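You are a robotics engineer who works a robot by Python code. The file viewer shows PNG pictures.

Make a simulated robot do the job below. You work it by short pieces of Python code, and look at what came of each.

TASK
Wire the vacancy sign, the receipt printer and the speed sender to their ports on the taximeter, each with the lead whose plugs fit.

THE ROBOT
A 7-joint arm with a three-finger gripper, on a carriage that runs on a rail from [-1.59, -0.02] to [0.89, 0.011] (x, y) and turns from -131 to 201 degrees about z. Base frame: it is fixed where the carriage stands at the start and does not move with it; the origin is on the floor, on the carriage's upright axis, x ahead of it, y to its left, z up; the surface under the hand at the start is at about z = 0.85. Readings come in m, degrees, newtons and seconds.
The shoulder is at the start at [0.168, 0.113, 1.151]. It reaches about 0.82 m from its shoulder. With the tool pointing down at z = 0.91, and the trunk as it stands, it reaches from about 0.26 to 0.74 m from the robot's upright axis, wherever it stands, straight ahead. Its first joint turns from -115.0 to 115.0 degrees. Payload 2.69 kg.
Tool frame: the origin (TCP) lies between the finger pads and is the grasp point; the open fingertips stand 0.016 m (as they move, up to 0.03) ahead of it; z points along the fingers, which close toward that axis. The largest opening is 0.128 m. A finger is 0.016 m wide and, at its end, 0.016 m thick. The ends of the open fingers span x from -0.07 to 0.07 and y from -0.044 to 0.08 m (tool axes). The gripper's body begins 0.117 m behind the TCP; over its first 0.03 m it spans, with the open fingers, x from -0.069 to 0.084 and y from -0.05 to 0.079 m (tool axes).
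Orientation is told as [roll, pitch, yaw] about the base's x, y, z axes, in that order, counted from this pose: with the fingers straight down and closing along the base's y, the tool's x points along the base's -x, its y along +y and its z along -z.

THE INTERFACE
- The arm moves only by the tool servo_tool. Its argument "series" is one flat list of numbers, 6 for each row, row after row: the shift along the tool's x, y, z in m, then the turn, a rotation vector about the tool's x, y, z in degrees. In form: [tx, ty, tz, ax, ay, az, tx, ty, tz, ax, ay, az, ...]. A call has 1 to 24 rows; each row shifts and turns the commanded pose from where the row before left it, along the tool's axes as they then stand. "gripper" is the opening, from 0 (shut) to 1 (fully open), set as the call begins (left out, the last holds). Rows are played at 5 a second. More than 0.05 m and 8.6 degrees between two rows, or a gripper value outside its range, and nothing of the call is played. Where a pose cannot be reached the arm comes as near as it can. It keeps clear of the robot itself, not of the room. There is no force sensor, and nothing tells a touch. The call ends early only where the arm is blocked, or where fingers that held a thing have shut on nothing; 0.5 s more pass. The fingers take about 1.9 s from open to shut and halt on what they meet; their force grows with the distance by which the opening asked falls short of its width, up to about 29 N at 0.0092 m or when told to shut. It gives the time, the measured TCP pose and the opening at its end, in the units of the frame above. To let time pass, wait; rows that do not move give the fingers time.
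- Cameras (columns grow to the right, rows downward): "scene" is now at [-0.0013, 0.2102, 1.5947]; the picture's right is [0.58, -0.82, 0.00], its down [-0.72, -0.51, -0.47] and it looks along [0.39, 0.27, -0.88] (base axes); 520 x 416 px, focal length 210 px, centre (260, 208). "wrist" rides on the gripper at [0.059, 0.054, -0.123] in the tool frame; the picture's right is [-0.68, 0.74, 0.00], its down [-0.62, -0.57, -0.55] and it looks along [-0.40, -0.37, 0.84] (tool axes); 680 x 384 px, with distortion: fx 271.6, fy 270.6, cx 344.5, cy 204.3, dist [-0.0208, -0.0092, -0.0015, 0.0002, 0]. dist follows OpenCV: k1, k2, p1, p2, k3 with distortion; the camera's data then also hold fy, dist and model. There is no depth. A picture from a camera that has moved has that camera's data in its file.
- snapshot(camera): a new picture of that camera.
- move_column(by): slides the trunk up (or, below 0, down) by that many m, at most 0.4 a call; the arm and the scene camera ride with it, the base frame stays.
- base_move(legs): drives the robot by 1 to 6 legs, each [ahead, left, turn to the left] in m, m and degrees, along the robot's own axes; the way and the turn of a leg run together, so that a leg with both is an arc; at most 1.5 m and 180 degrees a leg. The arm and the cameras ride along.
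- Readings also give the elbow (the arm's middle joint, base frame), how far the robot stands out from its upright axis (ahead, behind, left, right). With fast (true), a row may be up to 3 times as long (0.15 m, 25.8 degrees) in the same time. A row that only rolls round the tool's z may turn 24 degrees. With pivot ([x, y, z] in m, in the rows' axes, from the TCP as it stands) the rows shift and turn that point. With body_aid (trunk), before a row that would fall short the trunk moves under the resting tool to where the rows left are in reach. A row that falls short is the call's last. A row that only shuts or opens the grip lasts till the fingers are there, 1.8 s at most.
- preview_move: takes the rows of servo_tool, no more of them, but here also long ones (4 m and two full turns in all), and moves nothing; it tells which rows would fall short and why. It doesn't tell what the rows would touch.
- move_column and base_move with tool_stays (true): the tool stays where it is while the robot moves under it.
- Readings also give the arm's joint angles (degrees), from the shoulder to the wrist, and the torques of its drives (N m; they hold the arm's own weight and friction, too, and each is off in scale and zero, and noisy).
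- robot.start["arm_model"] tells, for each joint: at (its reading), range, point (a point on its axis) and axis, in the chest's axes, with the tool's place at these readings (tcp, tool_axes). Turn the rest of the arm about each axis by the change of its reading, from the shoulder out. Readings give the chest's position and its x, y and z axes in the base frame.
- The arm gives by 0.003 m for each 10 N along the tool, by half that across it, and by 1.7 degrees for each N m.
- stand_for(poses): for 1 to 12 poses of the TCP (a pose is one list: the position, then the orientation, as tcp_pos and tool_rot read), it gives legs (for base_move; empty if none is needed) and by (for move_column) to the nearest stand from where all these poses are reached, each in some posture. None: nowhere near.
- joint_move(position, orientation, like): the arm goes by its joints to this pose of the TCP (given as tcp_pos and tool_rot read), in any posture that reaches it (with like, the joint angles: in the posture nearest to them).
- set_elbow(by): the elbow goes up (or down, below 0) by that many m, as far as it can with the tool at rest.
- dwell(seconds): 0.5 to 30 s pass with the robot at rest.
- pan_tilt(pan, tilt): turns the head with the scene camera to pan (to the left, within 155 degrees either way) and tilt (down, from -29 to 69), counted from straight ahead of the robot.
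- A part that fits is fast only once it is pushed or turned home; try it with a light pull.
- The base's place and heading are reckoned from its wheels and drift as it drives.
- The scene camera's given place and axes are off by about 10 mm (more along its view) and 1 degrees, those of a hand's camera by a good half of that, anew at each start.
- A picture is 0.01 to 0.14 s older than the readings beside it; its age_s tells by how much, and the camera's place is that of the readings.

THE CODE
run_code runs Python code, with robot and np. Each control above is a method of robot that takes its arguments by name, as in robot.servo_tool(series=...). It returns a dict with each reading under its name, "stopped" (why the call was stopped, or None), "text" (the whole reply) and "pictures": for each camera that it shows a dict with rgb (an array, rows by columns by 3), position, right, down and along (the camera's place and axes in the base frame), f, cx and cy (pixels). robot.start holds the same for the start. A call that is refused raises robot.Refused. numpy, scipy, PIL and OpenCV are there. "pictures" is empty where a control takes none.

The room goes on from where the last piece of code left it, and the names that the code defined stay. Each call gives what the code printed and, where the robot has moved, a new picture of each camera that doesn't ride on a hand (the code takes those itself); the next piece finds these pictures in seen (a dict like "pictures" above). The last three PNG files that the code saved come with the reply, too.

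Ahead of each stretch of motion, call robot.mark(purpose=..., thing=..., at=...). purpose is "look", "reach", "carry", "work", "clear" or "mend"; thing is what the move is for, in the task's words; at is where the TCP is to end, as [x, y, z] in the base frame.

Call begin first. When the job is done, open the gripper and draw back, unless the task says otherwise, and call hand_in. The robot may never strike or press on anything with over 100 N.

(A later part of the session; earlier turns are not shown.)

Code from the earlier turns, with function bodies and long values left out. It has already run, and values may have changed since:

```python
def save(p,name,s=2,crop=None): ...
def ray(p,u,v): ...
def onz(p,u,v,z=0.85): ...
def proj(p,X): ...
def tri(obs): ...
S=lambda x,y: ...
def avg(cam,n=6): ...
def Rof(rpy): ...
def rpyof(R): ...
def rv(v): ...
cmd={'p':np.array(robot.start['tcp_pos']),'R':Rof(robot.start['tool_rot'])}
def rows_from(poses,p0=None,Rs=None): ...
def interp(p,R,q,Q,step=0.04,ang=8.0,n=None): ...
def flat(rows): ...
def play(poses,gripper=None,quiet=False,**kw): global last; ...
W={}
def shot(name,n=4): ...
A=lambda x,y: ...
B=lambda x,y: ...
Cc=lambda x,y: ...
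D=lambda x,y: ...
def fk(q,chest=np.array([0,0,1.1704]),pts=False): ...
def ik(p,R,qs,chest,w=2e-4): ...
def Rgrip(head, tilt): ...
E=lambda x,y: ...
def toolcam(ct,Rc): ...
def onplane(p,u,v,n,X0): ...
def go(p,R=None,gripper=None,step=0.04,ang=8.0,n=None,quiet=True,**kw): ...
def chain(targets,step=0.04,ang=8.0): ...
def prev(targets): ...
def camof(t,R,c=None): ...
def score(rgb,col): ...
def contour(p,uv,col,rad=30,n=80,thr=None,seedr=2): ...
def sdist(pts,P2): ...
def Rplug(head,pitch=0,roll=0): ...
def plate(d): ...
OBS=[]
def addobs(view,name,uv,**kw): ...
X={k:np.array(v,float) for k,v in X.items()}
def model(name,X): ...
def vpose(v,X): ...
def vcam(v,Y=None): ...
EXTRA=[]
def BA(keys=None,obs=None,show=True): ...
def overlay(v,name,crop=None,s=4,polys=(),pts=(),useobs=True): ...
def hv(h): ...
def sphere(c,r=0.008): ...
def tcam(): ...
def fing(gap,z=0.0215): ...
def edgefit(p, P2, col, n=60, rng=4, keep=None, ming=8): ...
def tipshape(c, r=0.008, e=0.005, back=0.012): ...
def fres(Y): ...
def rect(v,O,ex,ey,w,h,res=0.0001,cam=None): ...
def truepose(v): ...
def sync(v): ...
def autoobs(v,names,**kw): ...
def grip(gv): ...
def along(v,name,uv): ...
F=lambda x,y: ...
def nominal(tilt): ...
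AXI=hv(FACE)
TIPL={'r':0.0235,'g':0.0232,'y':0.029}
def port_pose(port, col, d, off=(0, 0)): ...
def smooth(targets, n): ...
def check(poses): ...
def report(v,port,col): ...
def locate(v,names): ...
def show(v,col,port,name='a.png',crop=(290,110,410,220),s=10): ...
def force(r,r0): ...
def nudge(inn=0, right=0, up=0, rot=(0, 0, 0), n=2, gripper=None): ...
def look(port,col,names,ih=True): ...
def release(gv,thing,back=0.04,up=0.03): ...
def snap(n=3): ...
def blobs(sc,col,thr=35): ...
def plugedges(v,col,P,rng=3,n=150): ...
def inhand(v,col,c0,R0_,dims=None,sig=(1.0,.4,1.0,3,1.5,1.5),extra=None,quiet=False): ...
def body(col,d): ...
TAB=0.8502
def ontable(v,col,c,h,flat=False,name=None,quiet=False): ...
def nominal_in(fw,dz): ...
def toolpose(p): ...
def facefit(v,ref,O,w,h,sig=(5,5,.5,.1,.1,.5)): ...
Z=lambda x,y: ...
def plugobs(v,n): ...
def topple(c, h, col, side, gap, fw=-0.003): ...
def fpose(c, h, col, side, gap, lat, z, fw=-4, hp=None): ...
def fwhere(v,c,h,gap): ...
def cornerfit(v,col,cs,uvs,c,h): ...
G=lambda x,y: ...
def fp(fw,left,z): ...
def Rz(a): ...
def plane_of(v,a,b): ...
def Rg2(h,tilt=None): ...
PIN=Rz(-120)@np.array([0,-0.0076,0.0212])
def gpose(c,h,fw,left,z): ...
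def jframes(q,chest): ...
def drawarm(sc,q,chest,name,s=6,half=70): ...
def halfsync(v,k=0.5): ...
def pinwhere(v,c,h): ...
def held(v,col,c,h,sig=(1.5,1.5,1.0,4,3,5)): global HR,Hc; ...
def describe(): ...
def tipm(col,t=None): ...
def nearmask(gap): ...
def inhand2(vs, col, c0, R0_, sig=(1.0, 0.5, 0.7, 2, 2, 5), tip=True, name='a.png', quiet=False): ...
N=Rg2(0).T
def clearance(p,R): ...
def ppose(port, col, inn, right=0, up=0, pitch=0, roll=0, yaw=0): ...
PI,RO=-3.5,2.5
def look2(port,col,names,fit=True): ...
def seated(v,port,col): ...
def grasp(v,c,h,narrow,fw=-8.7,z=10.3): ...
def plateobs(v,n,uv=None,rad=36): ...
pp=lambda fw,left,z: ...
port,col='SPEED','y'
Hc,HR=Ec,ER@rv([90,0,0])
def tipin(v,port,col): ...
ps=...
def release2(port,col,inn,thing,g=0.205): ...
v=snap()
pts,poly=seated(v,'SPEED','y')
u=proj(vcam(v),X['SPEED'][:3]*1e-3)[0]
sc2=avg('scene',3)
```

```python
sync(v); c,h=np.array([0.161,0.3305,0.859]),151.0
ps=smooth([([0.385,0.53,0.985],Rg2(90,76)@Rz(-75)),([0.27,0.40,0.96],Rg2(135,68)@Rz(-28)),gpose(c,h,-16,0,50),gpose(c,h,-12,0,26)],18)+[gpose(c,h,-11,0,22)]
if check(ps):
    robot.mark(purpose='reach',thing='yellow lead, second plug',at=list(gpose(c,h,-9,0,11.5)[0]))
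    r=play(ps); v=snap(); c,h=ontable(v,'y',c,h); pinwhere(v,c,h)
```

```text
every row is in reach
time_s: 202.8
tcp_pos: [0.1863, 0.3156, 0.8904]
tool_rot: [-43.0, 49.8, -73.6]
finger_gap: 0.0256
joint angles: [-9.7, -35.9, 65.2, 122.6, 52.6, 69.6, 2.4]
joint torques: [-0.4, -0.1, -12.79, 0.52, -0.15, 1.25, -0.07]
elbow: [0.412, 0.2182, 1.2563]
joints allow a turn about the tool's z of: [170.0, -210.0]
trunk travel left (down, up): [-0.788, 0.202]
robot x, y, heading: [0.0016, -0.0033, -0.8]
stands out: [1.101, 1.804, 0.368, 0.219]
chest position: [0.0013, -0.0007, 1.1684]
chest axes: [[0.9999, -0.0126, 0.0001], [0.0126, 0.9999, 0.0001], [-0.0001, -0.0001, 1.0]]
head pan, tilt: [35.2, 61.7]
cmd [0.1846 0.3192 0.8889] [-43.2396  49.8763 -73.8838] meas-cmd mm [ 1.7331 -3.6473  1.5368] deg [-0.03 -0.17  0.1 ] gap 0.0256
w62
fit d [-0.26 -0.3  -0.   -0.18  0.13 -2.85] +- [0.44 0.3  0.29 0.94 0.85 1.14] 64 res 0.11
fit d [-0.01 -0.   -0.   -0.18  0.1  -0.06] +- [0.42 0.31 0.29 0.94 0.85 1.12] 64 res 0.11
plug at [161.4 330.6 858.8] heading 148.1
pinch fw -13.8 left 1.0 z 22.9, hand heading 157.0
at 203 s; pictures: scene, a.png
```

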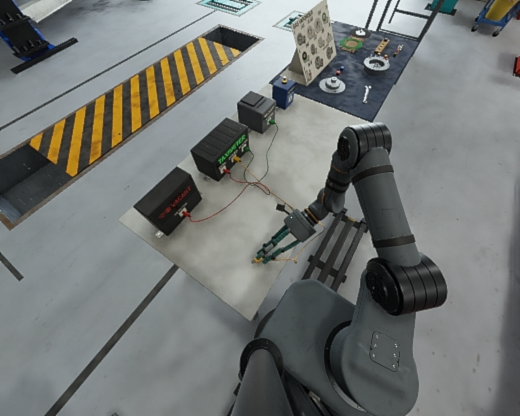

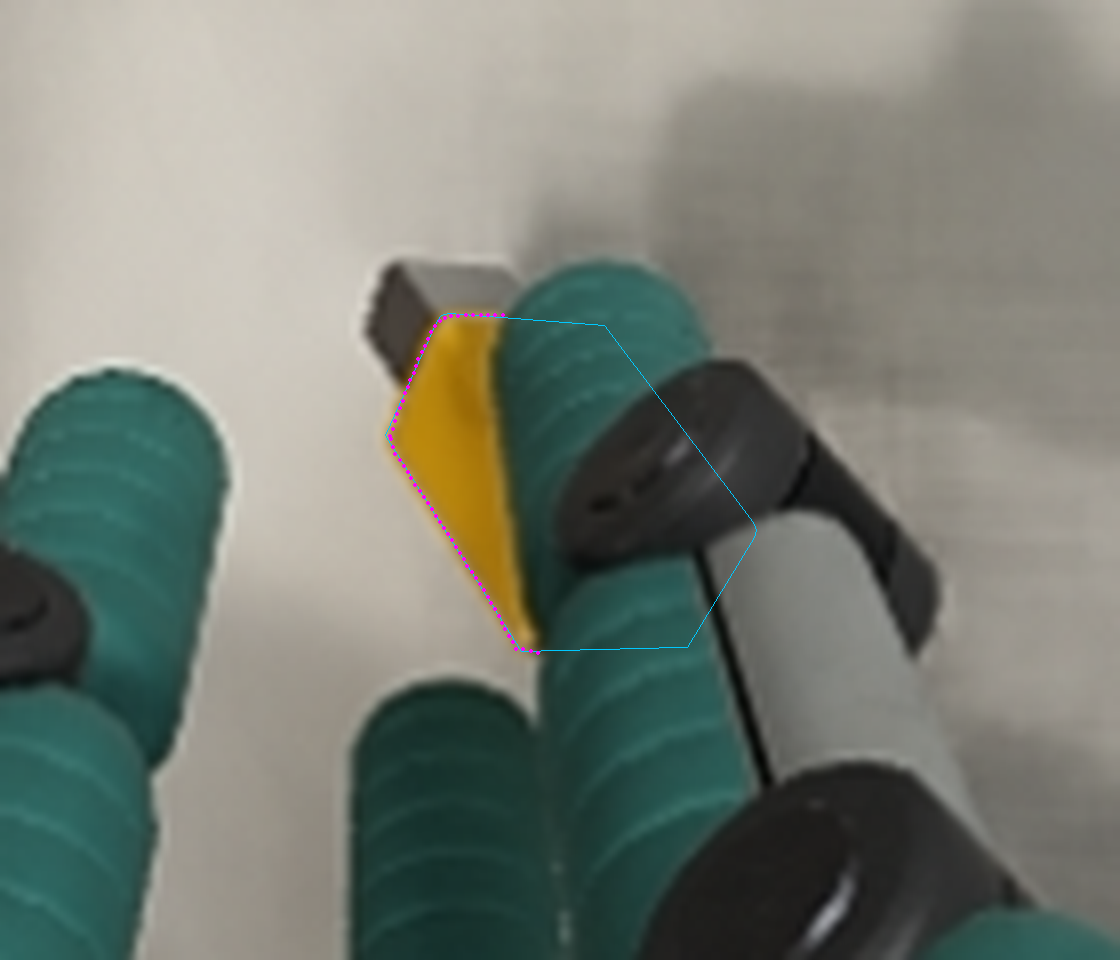

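```python
sync(v)
play([gpose(c,h,-11.3,0,19),gpose(c,h,-9.8,0,15.5)],quiet=True)
r=play([gpose(c,h,-9.3,0,14.2),gpose(c,h,-9.1,0,12.8),gpose(c,h,-9.0,0,11.5)],gripper=0.021/0.128,quiet=True)
v=snap(); c,h=ontable(v,'y',c,h); pinwhere(v,c,h); print(r['joint torques'])
t,R=truepose(v); d=t+R@PIN-c
if abs(d@hv(h+90))<0.0015 and abs(d@hv(h)+0.0093)<0.0013 and abs(d[2]+c[2]-TAB-0.0113)<0.0013:
    r=grip(0); vg=snap(); pinwhere(vg,c,h)
    t,R=truepose(vg); c0=N.T@(R.T@(c-t)-PIN); c0[1]=-0.0003
    Ec,ER=inhand2([vg],'y',PIN+N@c0,N@Rplug(-2))
```

```text
cmd [0.1833 0.3188 0.8824] [-43.2396  49.8763 -76.799 ] meas-cmd mm [-0.2233  0.2712  0.0368] deg [ 0.03 -0.02  0.17] gap 0.0256
cmd [0.1826 0.3193 0.8784] [-43.2396  49.8763 -76.799 ] meas-cmd mm [ 0.4558  1.9483 -0.0632] deg [ 0.03 -0.02  0.17] gap 0.0209
w63
fit d [-2.   -2.58 -0.03 -0.18 -0.01 -0.44] +- [0.5  0.35 0.3  0.93 0.95 1.59] 58 res 0.11
fit d [-0.02 -0.   -0.01 -0.18 -0.03 -0.08] +- [0.49 0.35 0.29 0.93 0.94 1.55] 58 res 0.11
plug at [164.5 331.8 858.8] heading 147.6
pinch fw -6.3 left -0.1 z 11.9, hand heading 154.2
[-0.28, -0.1, -12.5, 0.53, -0.25, 1.25, -0.11]
at 204 s; pictures: scene, a.png
```

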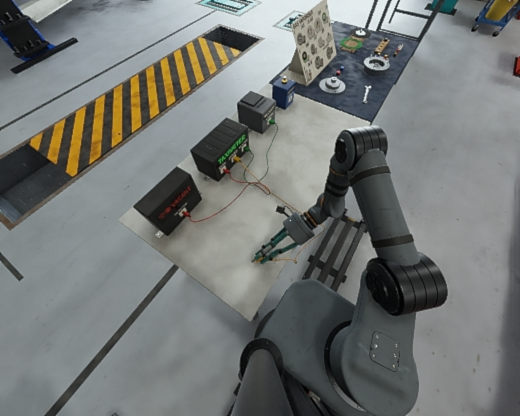

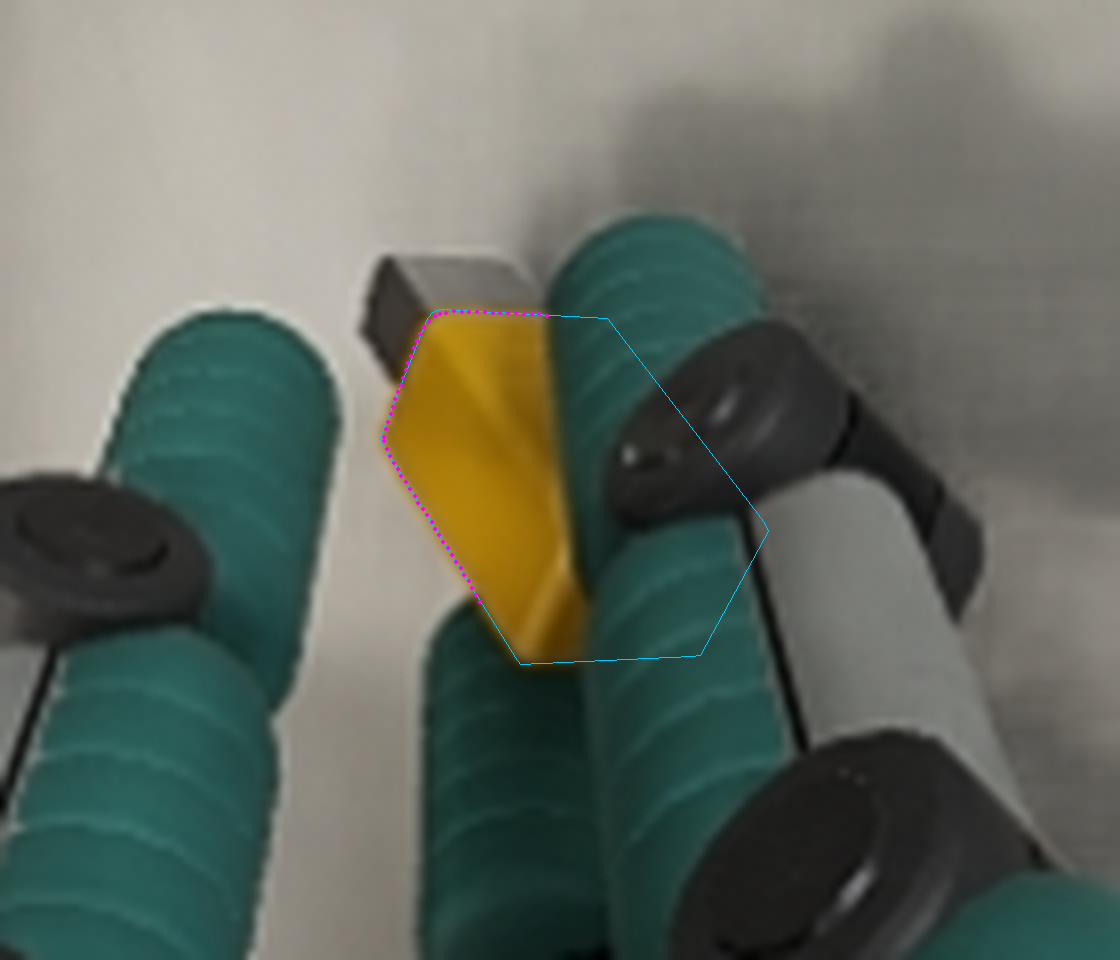

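```python
sync(v); Rk=cmd['R'].copy()
r=play([pp(-8.5,0,11.8),pp(-10.0,0,11.6)],quiet=True)
v=snap(); c,h=ontable(v,'y',c,h); pinwhere(v,c,h); print(r['joint torques'])
t,R=truepose(v); d=t+R@PIN-c
if abs(d@hv(h+90))<0.0015 and abs(d@hv(h)+0.0094)<0.0013 and abs(d[2]+c[2]-TAB-0.0113)<0.0013:
    r=grip(0); vg=snap(); pinwhere(vg,c,h)
    t,R=truepose(vg); c0=N.T@(R.T@(c-t)-PIN); c0[1]=-0.0003
    Ec,ER=inhand2([vg],'y',PIN+N@c0,N@Rplug(-2))
```

```text
cmd [0.1865 0.3198 0.8785] [-43.174   49.8415 -76.6275] meas-cmd mm [ 0.5798 -0.3046 -0.2777] deg [ 0.05  0.03 -0.15] gap 0.0209
w64
fit d [-0.45  0.13 -0.01 -0.21 -0.06 -0.36] +- [0.51 0.34 0.3  0.89 0.93 1.36] 67 res 0.1
fit d [ 0.02  0.   -0.01 -0.21 -0.06  0.  ] +- [0.5  0.34 0.29 0.88 0.92 1.33] 67 res 0.11
plug at [164.7 331.4 858.8] heading 147.2
pinch fw -9.7 left -0.0 z 11.3, hand heading 154.1
[-0.3, 0.81, -12.38, -0.56, 0.07, 0.82, -0.08]
cmd [0.1865 0.3198 0.8785] [-43.174   49.8415 -76.6275] meas-cmd mm [-0.0202 -0.1046  0.2223] deg [0.02 0.16 0.1 ] gap 0.0183
w65
pinch fw -9.7 left -0.6 z 11.5, hand heading 154.2
fit d [ 0.91 -0.17  0.46  1.26 -0.02  0.06] +- [0.53 0.33 0.35 1.14 0.53 0.47] 60 45 | from pinch [10.6 -0.5 -2.5] skew,nose-down,roll [-1.9 -0.   1.3]
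at 206 s; pictures: scene, a.png
```

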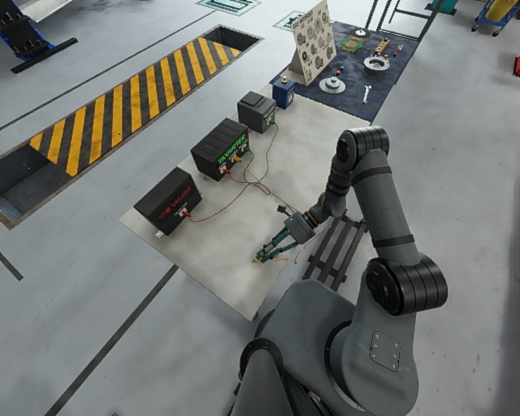

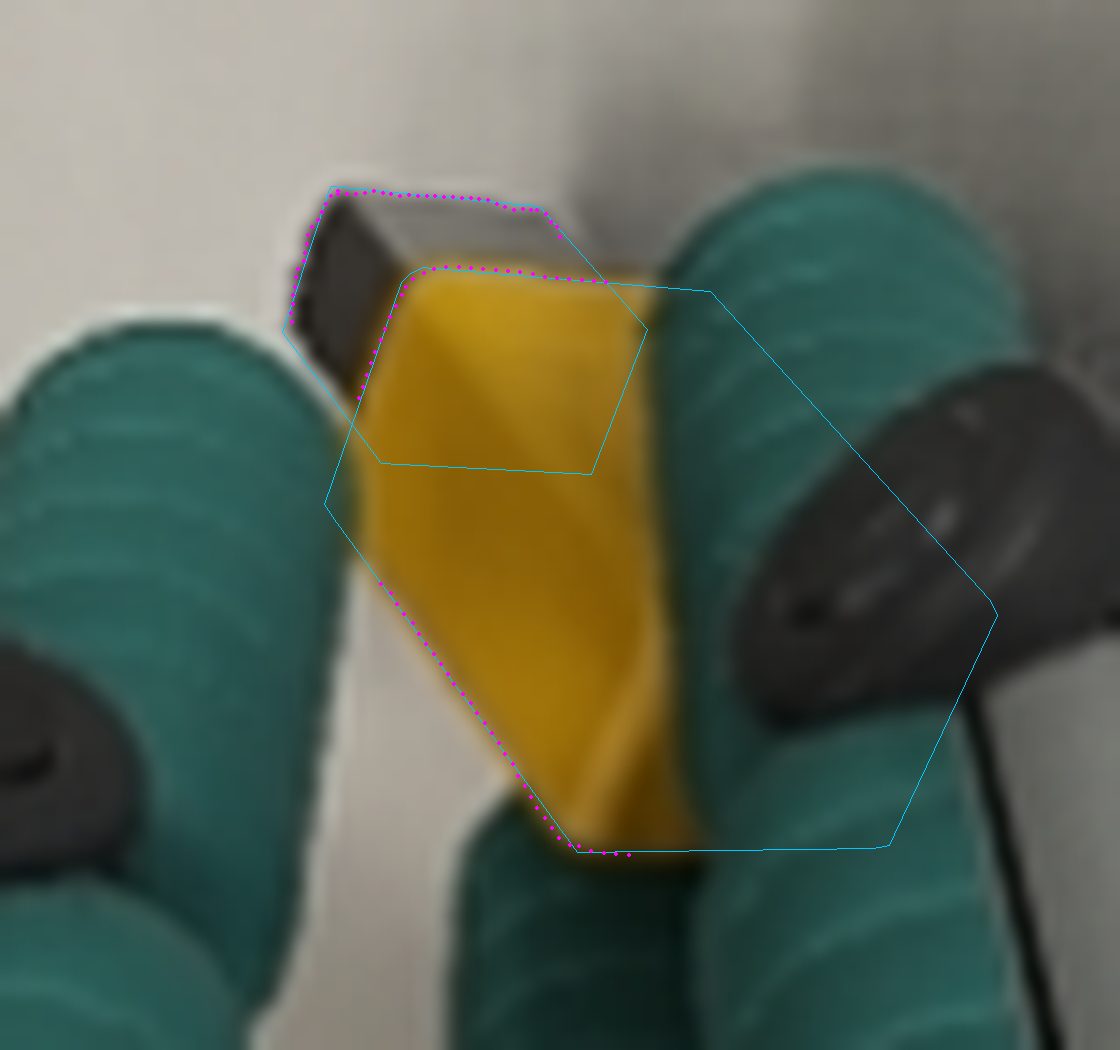

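```python
Hc,HR=Ec,ER@rv([90,0,0]); port,col='Snd','y'
DX=0.46
pe,Re=ppose(port,col,-85,-45,85,-13,14,12)
T=[(cmd['p']+[0.003,0.002,0.04],cmd['R']),([0.29,0.43,0.99],Rg2(122,71)@Rz(-42)),(pe-[DX,0.006,0],Re)]
ps=smooth(T,18)
print(len(ps),[int(min(clearance(*p))) for p in ps],ps[-1][0])
prev(T+[(p-[DX,0.006,0],R) for p,R in [ppose(port,col,-24,0,12,-7,RO),ppose(port,col,-2,0,0,PI,RO),ppose(port,col,26,-4,0,PI,RO)]])
if check(ps):
    robot.mark(purpose='carry',thing='yellow lead, second plug to the speed sender',at=list(ppose(port,col,-2.5,0,0,PI,RO)[0]))
    r=play(ps); v=snap(); inhand2([v],'y',Ec,ER); save(W[v],'b.png',2)
    sc2=avg('scene',3); save(sc2,'c.png',6,(190,120,360,290))
```

```text
18 [40, 60, 73, 86, 98, 108, 115, 118, 120, 129, 137, 143, 144, 143, 142, 140, 138, 135] [0.4494 0.5277 0.9948]
every row is in reach
every row is in reach
time_s: 210.1
tcp_pos: [0.449, 0.5272, 0.9964]
tool_rot: [66.9, 32.0, -28.4]
finger_gap: 0.0183
joint angles: [-12.1, -44.9, 51.9, 126.0, 138.5, 81.3, -78.3]
joint torques: [-0.49, 0.36, -15.21, -3.37, 0.11, 1.45, 0.0]
elbow: [0.3522, 0.2361, 1.3202]
joints allow a turn about the tool's z of: [250.0, -100.0]
trunk travel left (down, up): [-0.788, 0.202]
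robot x, y, heading: [0.0016, -0.0033, -0.8]
stands out: [1.101, 1.804, 0.568, 0.219]
chest position: [0.0021, 0.0, 1.1696]
chest axes: [[0.9999, -0.0126, -0.0001], [0.0126, 0.9999, 0.0], [0.0001, 0.0, 1.0]]
head pan, tilt: [35.2, 61.7]
cmd [0.4494 0.5277 0.9948] [ 67.239   32.0628 -28.3888] meas-cmd mm [-0.4202 -0.5241  1.58  ] deg [-0.28  0.08  0.17] gap 0.0183
w66
fit d [-0.1  -0.04  0.09  1.02  0.33  0.04] +- [0.53 0.32 0.36 1.19 0.74 0.5 ] 60 35 | from pinch [10.5 -0.5 -2.4] skew,nose-down,roll [-1.9  0.3  2.3]
at 210 s; pictures: scene, a.png, b.png, c.png
```

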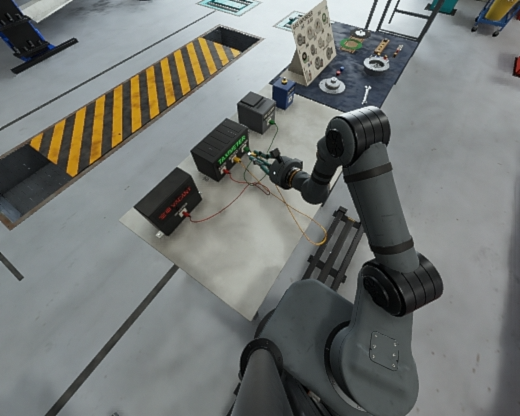

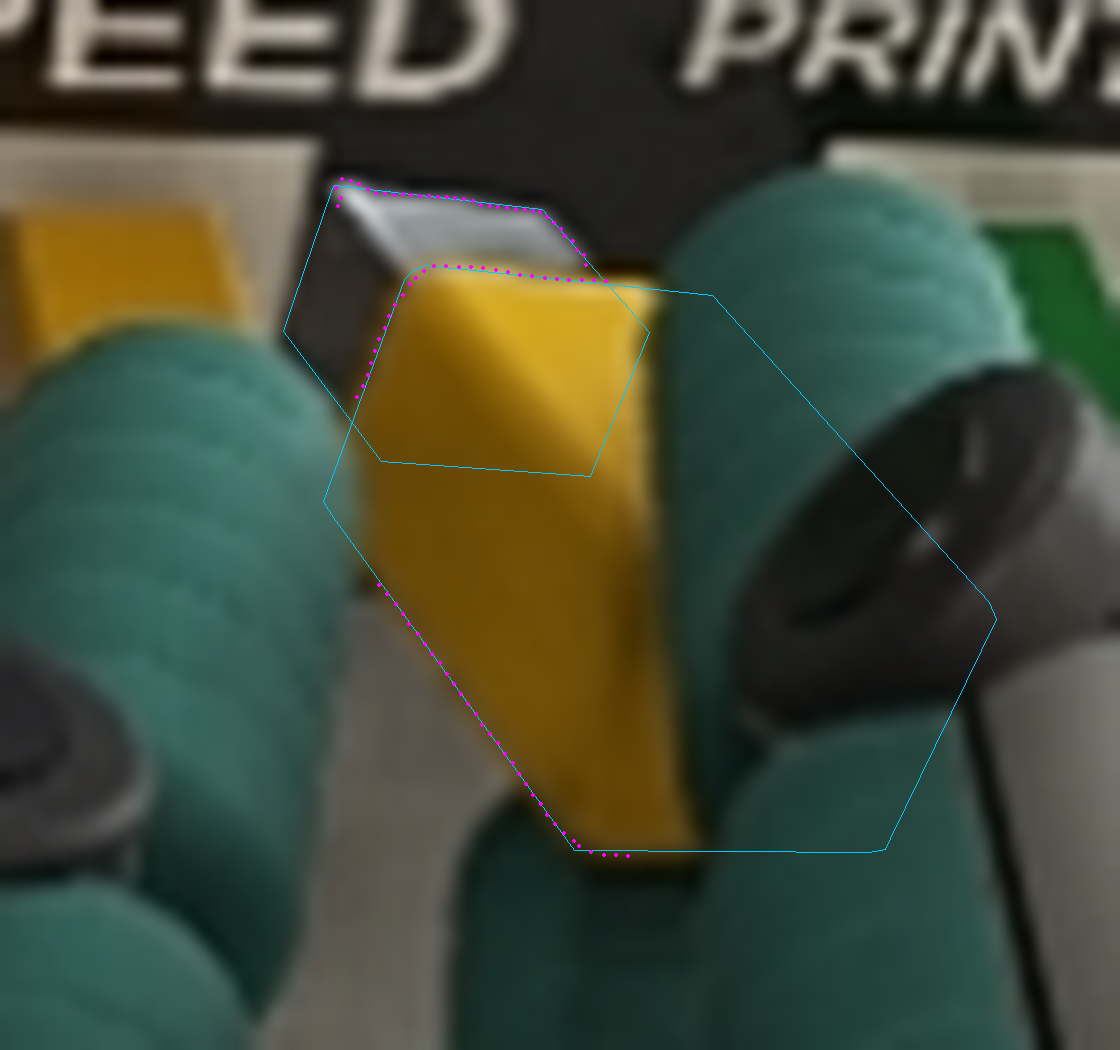

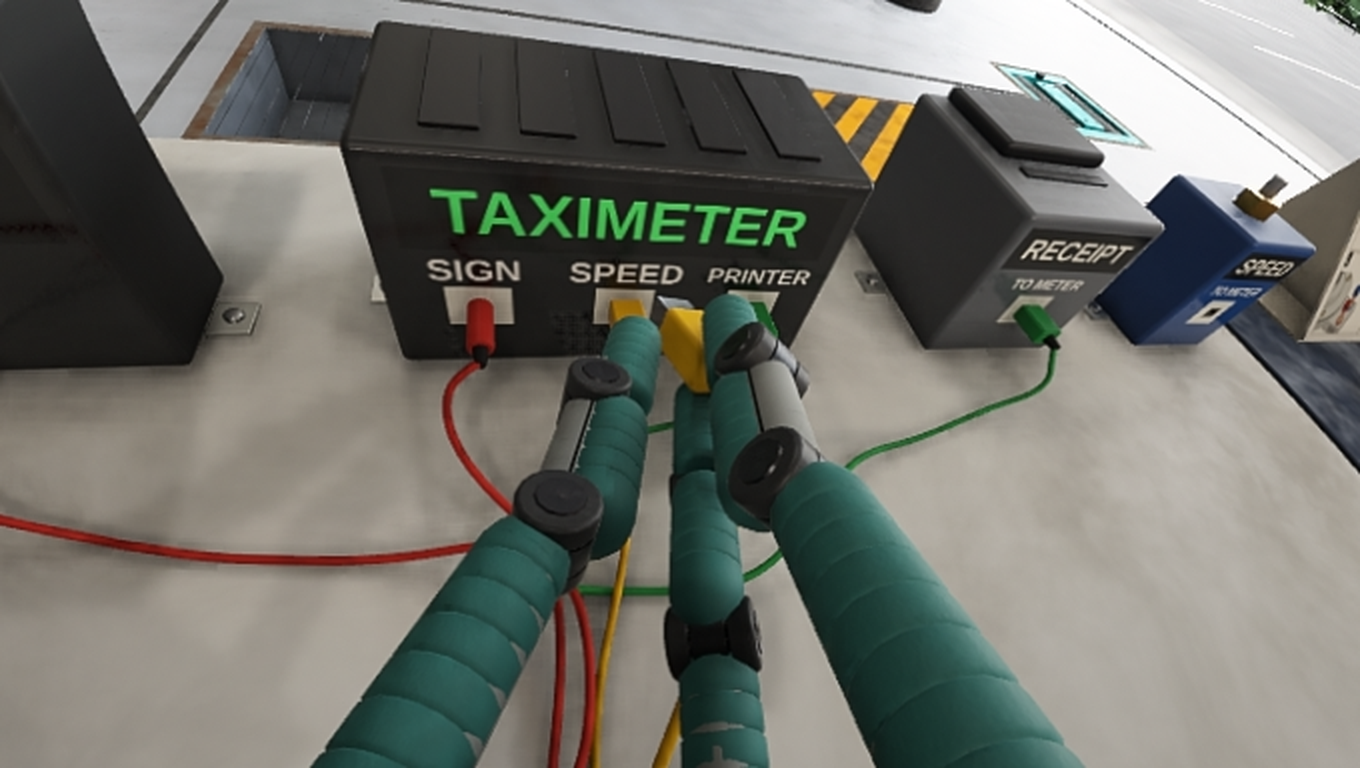

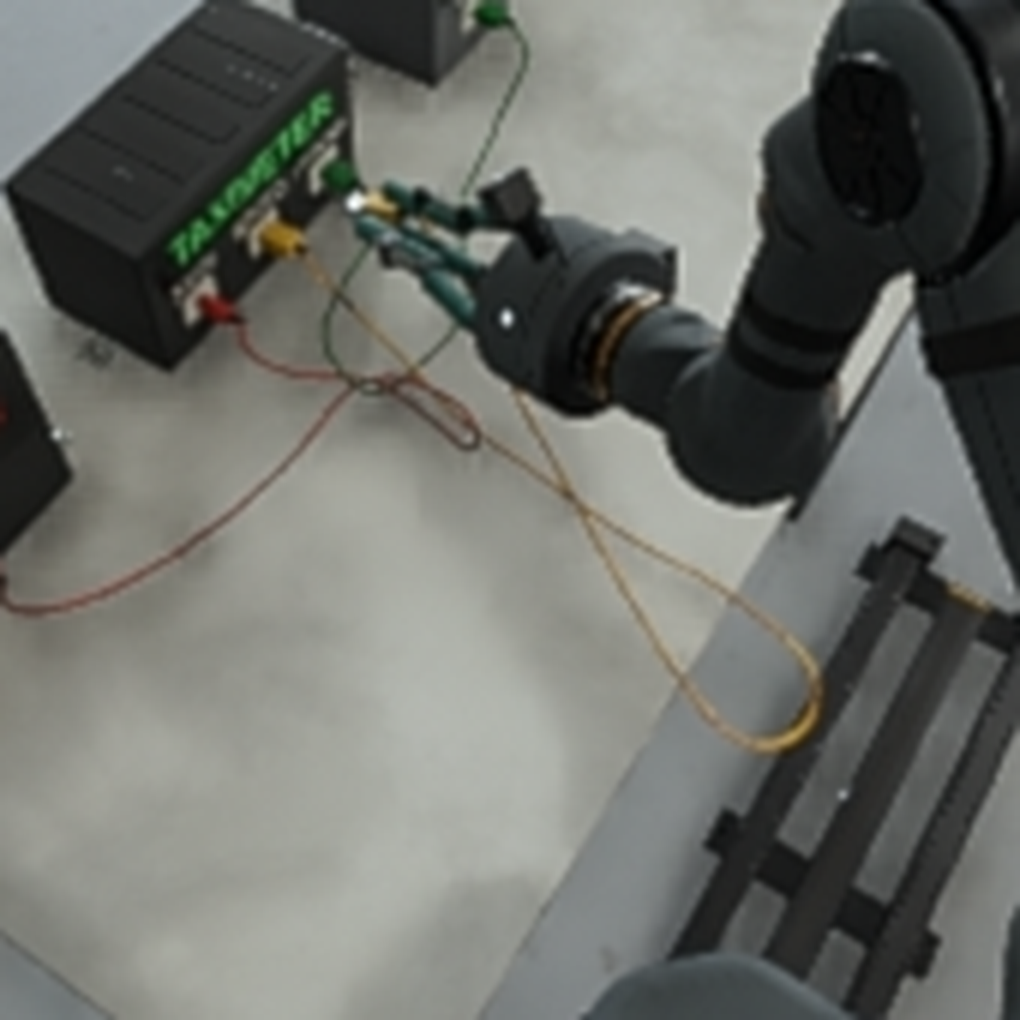

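```python
r=robot.base_move(legs=[[DX,0.012,0]]); last=r; print(r['text'])
v=snap(); overlay(v,'b.png',None,2,polys=[proj(vcam(v),model(n,X)) for n in ['Prn','Snd']],useobs=False)
inhand2([v],'y',Ec,ER)
sc2=avg('scene',3); save(sc2,'c.png',5,(90,110,330,320))
```

```text
time_s: 213.0
tcp_pos: [0.9148, 0.5226, 0.9959]
tool_rot: [67.0, 32.1, -29.6]
finger_gap: 0.0183
joint angles: [-12.1, -44.9, 51.9, 126.0, 138.5, 81.3, -78.3]
joint torques: [-0.39, 0.08, -15.17, -3.13, 0.13, 1.59, -0.12]
elbow: [0.8132, 0.2355, 1.3224]
trunk travel left (down, up): [-0.787, 0.203]
robot x, y, heading: [0.4544, 0.0051, -2.1]
stands out: [0.647, 2.261, 0.568, 0.226]
chest position: [0.4571, 0.0054, 1.1701]
chest axes: [[0.9994, -0.0342, 0.0008], [0.0342, 0.9994, -0.0001], [-0.0007, 0.0001, 1.0]]
head pan, tilt: [35.2, 61.7]
w67
fit d [-0.1  -0.02  0.03  0.31 -0.05 -0.04] +- [0.53 0.33 0.36 1.33 0.92 0.52] 60 23 | from pinch [10.5 -0.5 -2.4] skew,nose-down,roll [-2.  -0.1  1.6]
at 213 s; pictures: scene, b.png, a.png, c.png
```

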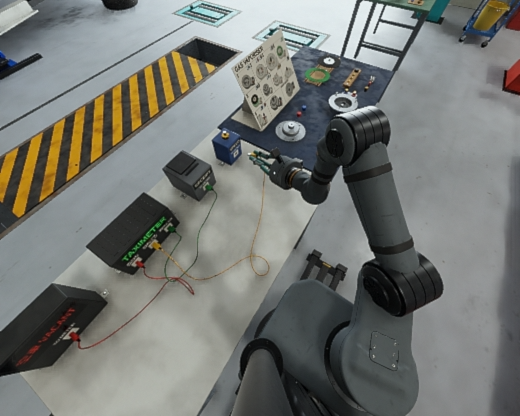

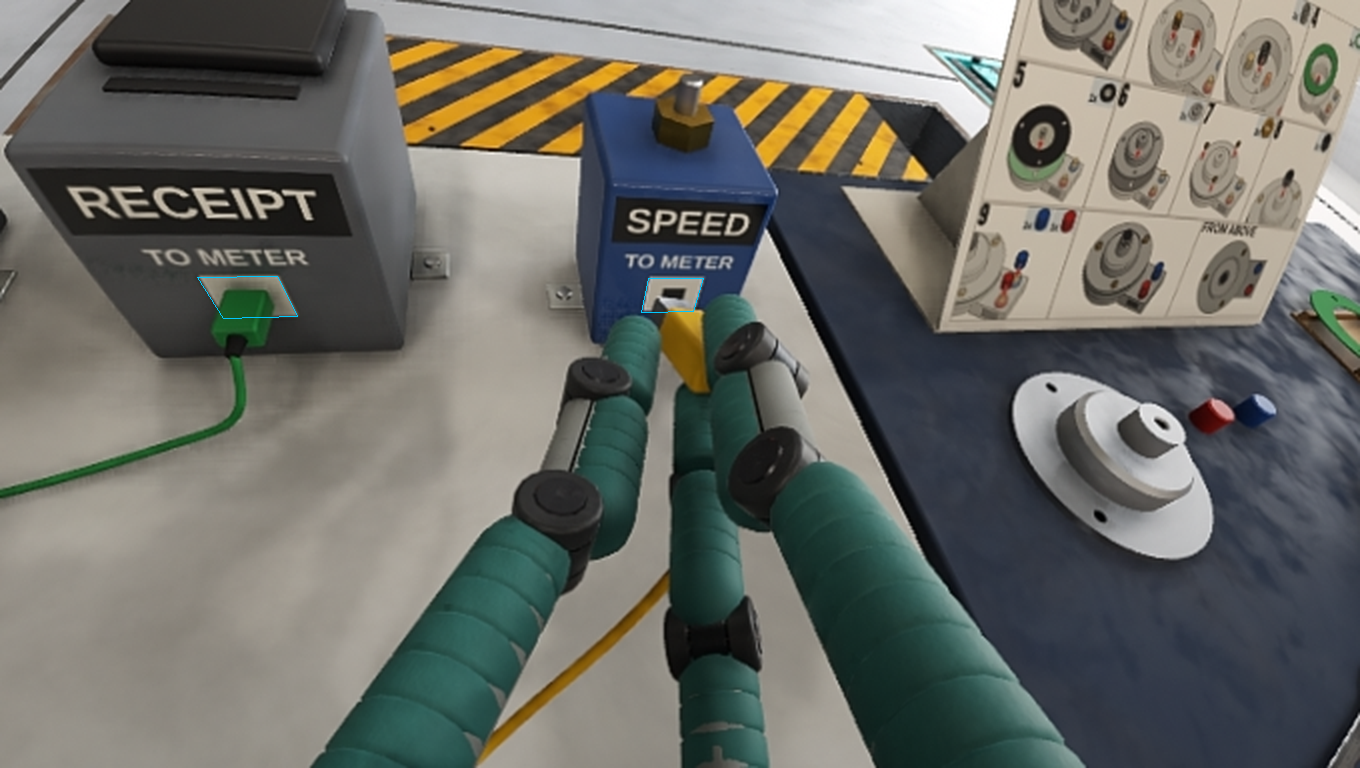

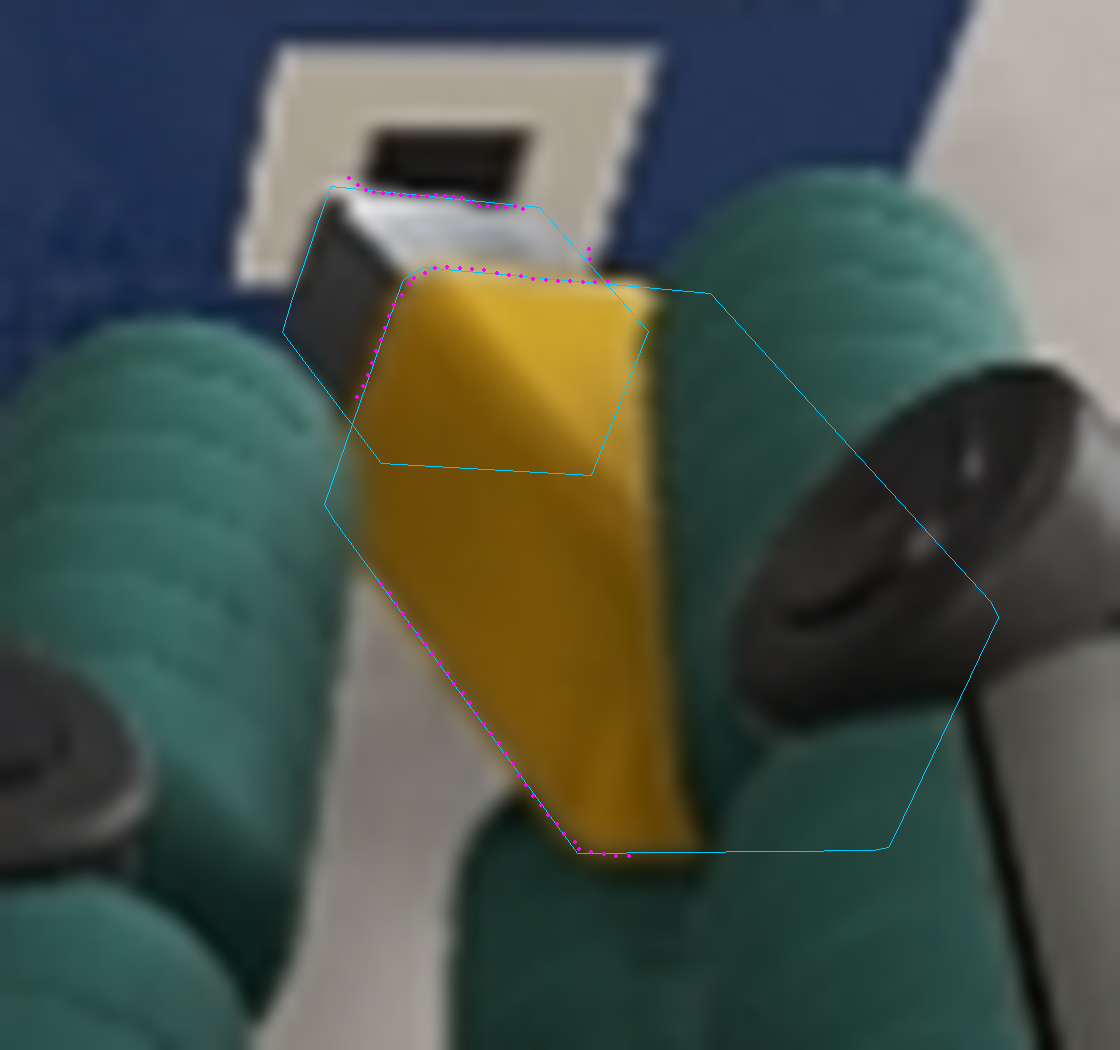

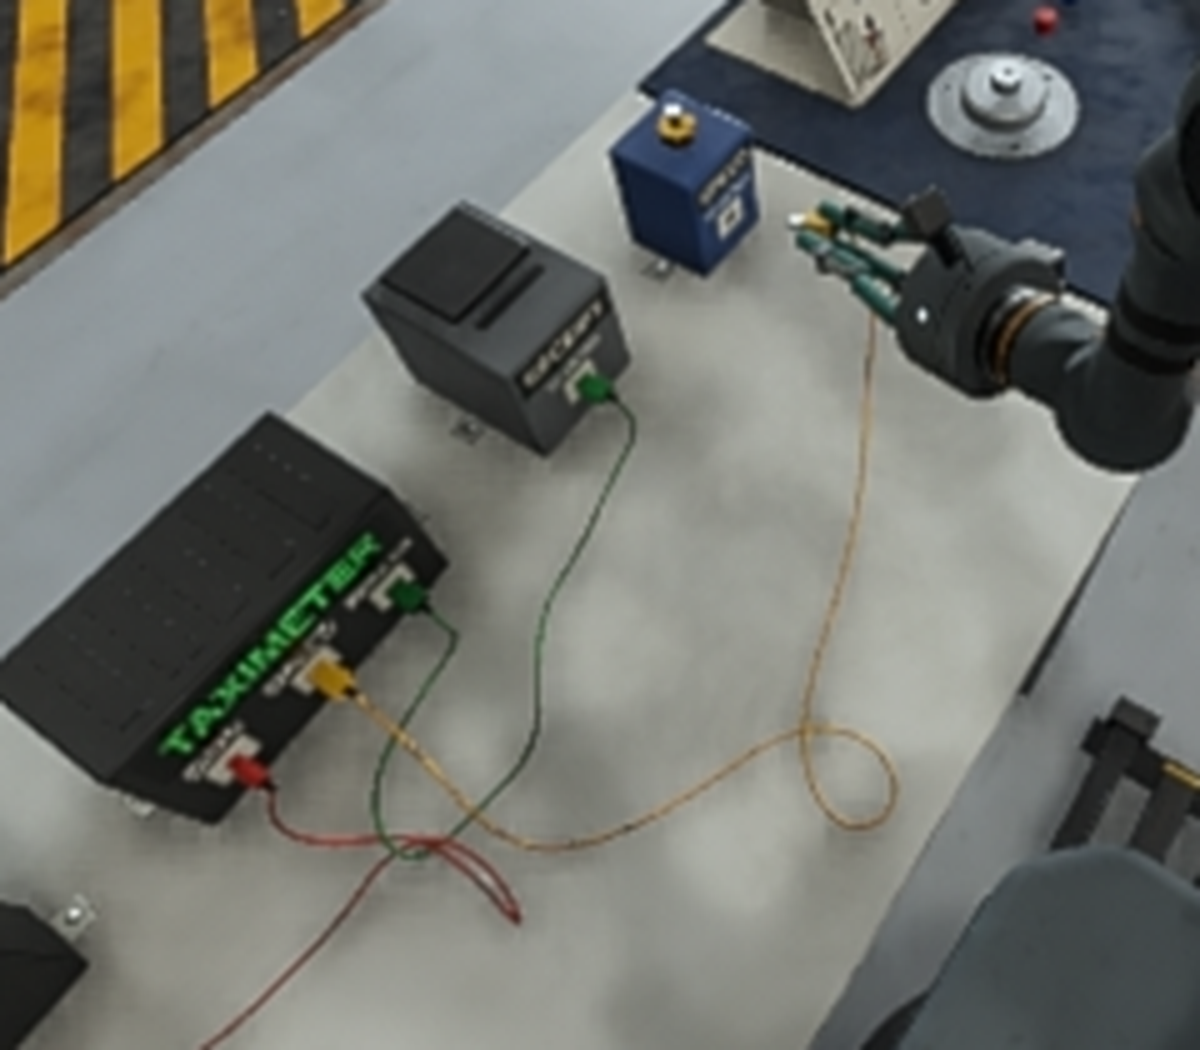

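```python
locate(v,['Prn','Snd']); OBS[:]=[o for o in OBS if len(o[2])>5]
def refine(names,views):
    ex_=EXTRA[:]; EXTRA.clear()
    try: BA(names+['v_'+w for w in views],[o for o in OBS if o[0] in views])
    finally: EXTRA[:]=ex_
print(X['Snd']); refine(['Snd'],['w48',v]); vS=['w48',v]
Ec,ER=inhand2(['w65','w66','w67'],'y',Ec,ER); Hc,HR=Ec,ER@rv([90,0,0])
sync(v)
ps=smooth([ppose(port,col,-45,-12,40,-9.5,7,5),ppose(port,col,-24,0,11,-7,RO)],7)+[ppose(port,col,-18,0,4,-5.5,RO),ppose(port,col,-15,0,1,-5,RO),ppose(port,col,-14,0,0,-4.7,RO)]
print(len(ps),[int(min(clearance(*p))) for p in ps])
if check(ps):
    r=play(ps); rfree=r; v=snap(); locate(v,['Prn','Snd']); OBS[:]=[o for o in OBS if len(o[2])>5]; vS.append(v); refine(['Snd'],vS)
    inhand2([v],'y',Ec,ER); report(v,port,col); overlay(v,'b.png',None,2)
```

```text
v [-0.37 -0.13 -0.57 -0.06  0.05  0.01] [('Prn', 51, 0.04), ('Snd', 44, 0.08)]
[960.8375 672.3182 894.0059]
Snd [961.12 672.33 894.33] +- [0.39 0.53 0.49]
v_w48 [-0.05 -0.32 -0.41 -0.03 -0.02  0.04] +- [0.29 0.3  0.27 0.08 0.07 0.07]
v_w67 [-0.22 -0.31 -0.27 -0.05  0.01  0.04] +- [0.27 0.32 0.3  0.07 0.06 0.06]
[('w48', 'Prn', 0.16), ('w48', 'Snd', 0.1), ('w67', 'Prn', 0.03), ('w67', 'Snd', 0.03)]
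fit d [-0.08 -0.03  0.06  0.46 -0.   -0.03] +- [0.53 0.32 0.36 1.19 0.66 0.49] 180 103 | from pinch [10.5 -0.5 -2.4] skew,nose-down,roll [-2.  -0.   1.7]
10 [127, 113, 96, 78, 59, 42, 29, 18, 13, 12]
every row is in reach
time_s: 216.0
tcp_pos: [0.944, 0.6059, 0.9009]
tool_rot: [83.0, 27.1, -30.9]
finger_gap: 0.0183
joint angles: [-23.3, -42.0, 84.7, 92.8, 151.4, 97.5, -92.5]
joint torques: [0.09, -0.12, -17.15, -3.36, 0.07, 1.56, -0.05]
elbow: [0.7931, 0.3179, 1.1619]
joints allow a turn about the tool's z of: [260.0, -80.0]
trunk travel left (down, up): [-0.787, 0.203]
robot x, y, heading: [0.459, -0.0001, -2.1]
stands out: [0.647, 2.262, 0.654, 0.227]
chest position: [0.4586, 0.0043, 1.1697]
chest axes: [[0.9994, -0.0342, 0.0], [0.0342, 0.9994, 0.0], [0.0, 0.0, 1.0]]
head pan, tilt: [35.2, 61.7]
cmd [0.9429 0.606  0.8991] [ 82.9538  27.3663 -30.7035] meas-cmd mm [ 1.103  -0.0508  1.8291] deg [-0.1  -0.25 -0.22] gap 0.0183
w68
v [-0.4  -0.1  -0.8  -0.04  0.01  0.03] [('Prn', 0, nan), ('Snd', 53, 0.09)]
Snd [961.07 672.06 894.77] +- [0.32 0.43 0.37]
v_w48 [-0.02 -0.44 -0.3  -0.03 -0.07  0.03] +- [0.3  0.29 0.26 0.08 0.06 0.06]
v_w67 [-0.18 -0.33 -0.16 -0.04 -0.01  0.06] +- [0.26 0.29 0.29 0.07 0.06 0.06]
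v_w68 [-0.3  -0.09 -0.53 -0.03  0.    0.02] +- [0.26 0.32 0.27 0.08 0.08 0.08]
[('w48', 'Prn', 0.14), ('w48', 'Snd', 0.08), ('w67', 'Prn', 0.04), ('w67', 'Snd', 0.02), ('w68', 'Snd', 0.07)]
fit d [-0.13  0.    0.1   1.12 -0.49 -0.  ] +- [0.53 0.32 0.36 1.27 0.57 0.52] 60 30 | from pinch [10.4 -0.5 -2.3] skew,nose-down,roll [-2.  -0.5  2.8]
tip rel port: right 0.61 up 0.26 in -13.97 ang [ 2.31  4.8  -0.37]
at 216 s; pictures: scene, a.png, b.png
```

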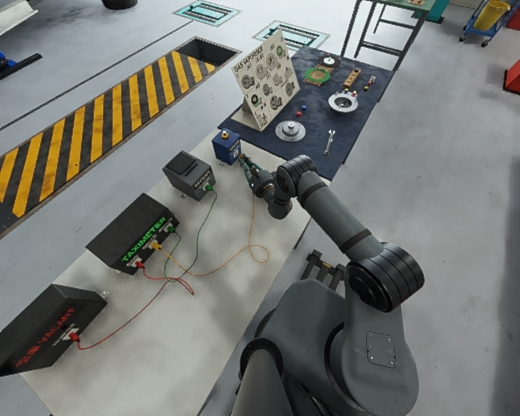

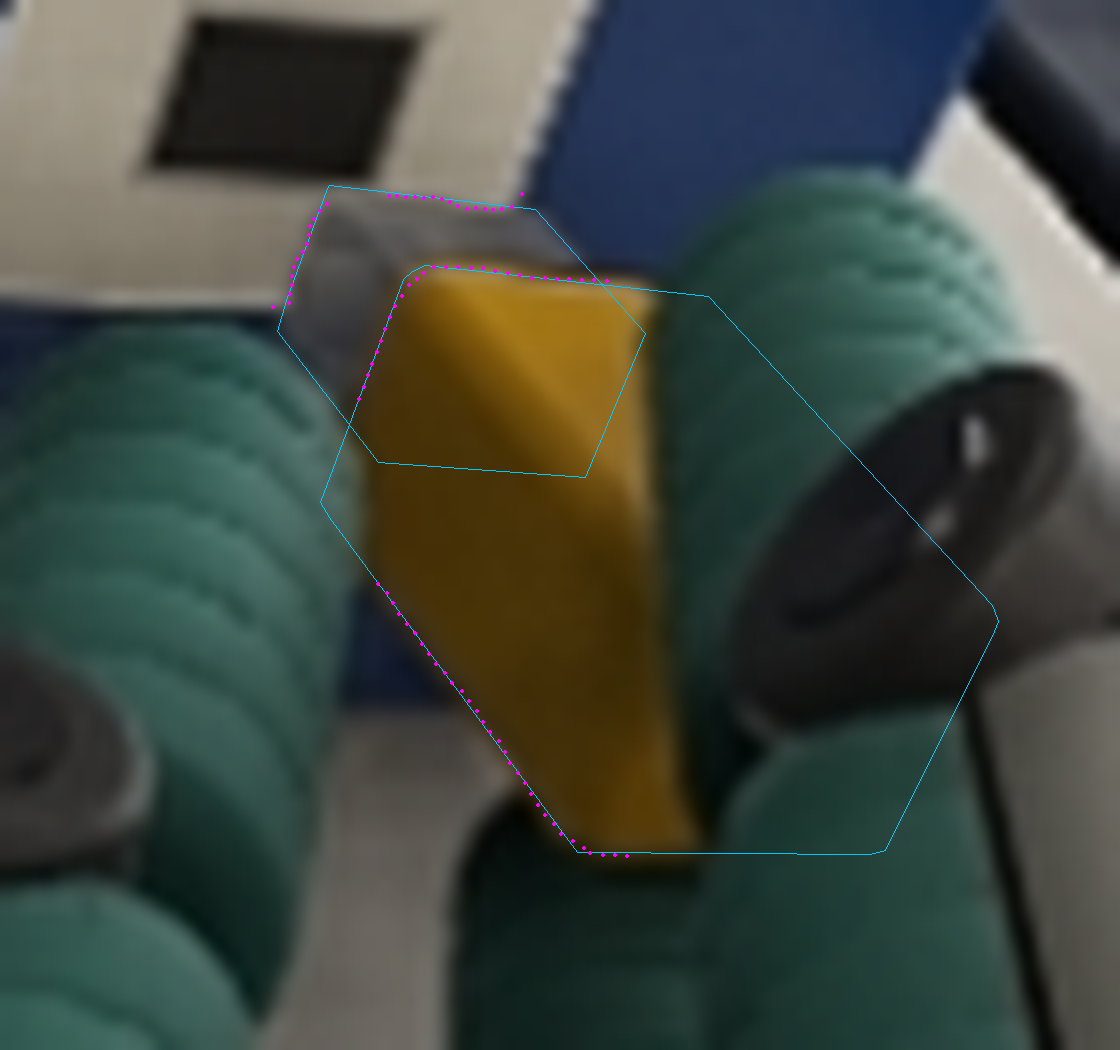

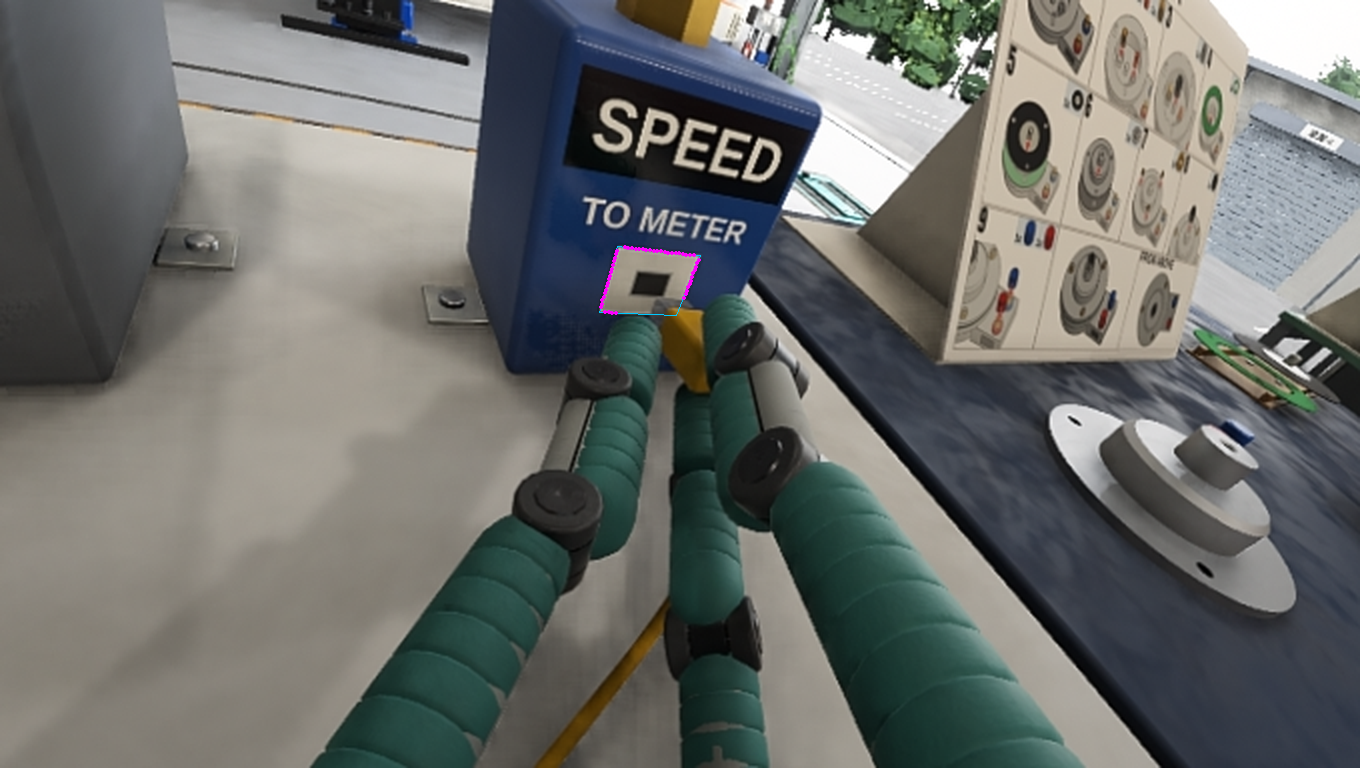

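```python
halfsync(v); r=go(*ppose(port,col,-2.5,0,0,PI,RO),n=4); v=look2(port,col,['Snd']); rfree=r
```

```text
cmd [0.9427 0.6171 0.8985] [ 84.1134  27.9872 -30.1648] meas-cmd mm [ 1.2004 -0.3837  1.7377] deg [ 0.02 -0.11  0.32] gap 0.0183
w69
force by hand: right 0.1 up -0.1 in 0.5 [-0.04  0.15 -0.56  0.08 -0.09 -0.07  0.01]
v [-1.17  0.06 -1.13 -0.04  0.01  0.04] [('Snd', 40, 0.08)]
tip rel port: right -0.55 up -0.11 in -2.42 ang [2.38 3.53 0.23]
clearance [ 9.2 46.3 26.5] [-24.6, -40.8, 86.3, 89.3, 151.3, 96.5, -91.4]
fit d [-0.19  0.05  0.09  1.43  0.01 -0.52] +- [0.79 0.49 0.55 1.81 1.29 0.96] 60 0 | from pinch [10.3 -0.5 -2.3] skew,nose-down,roll [-2.5  0.   3.1]
seen plug tip: right -0.62 up 0.10 in -2.60 [3.81 3.01 0.16]
at 217 s; pictures: scene, a.png
```

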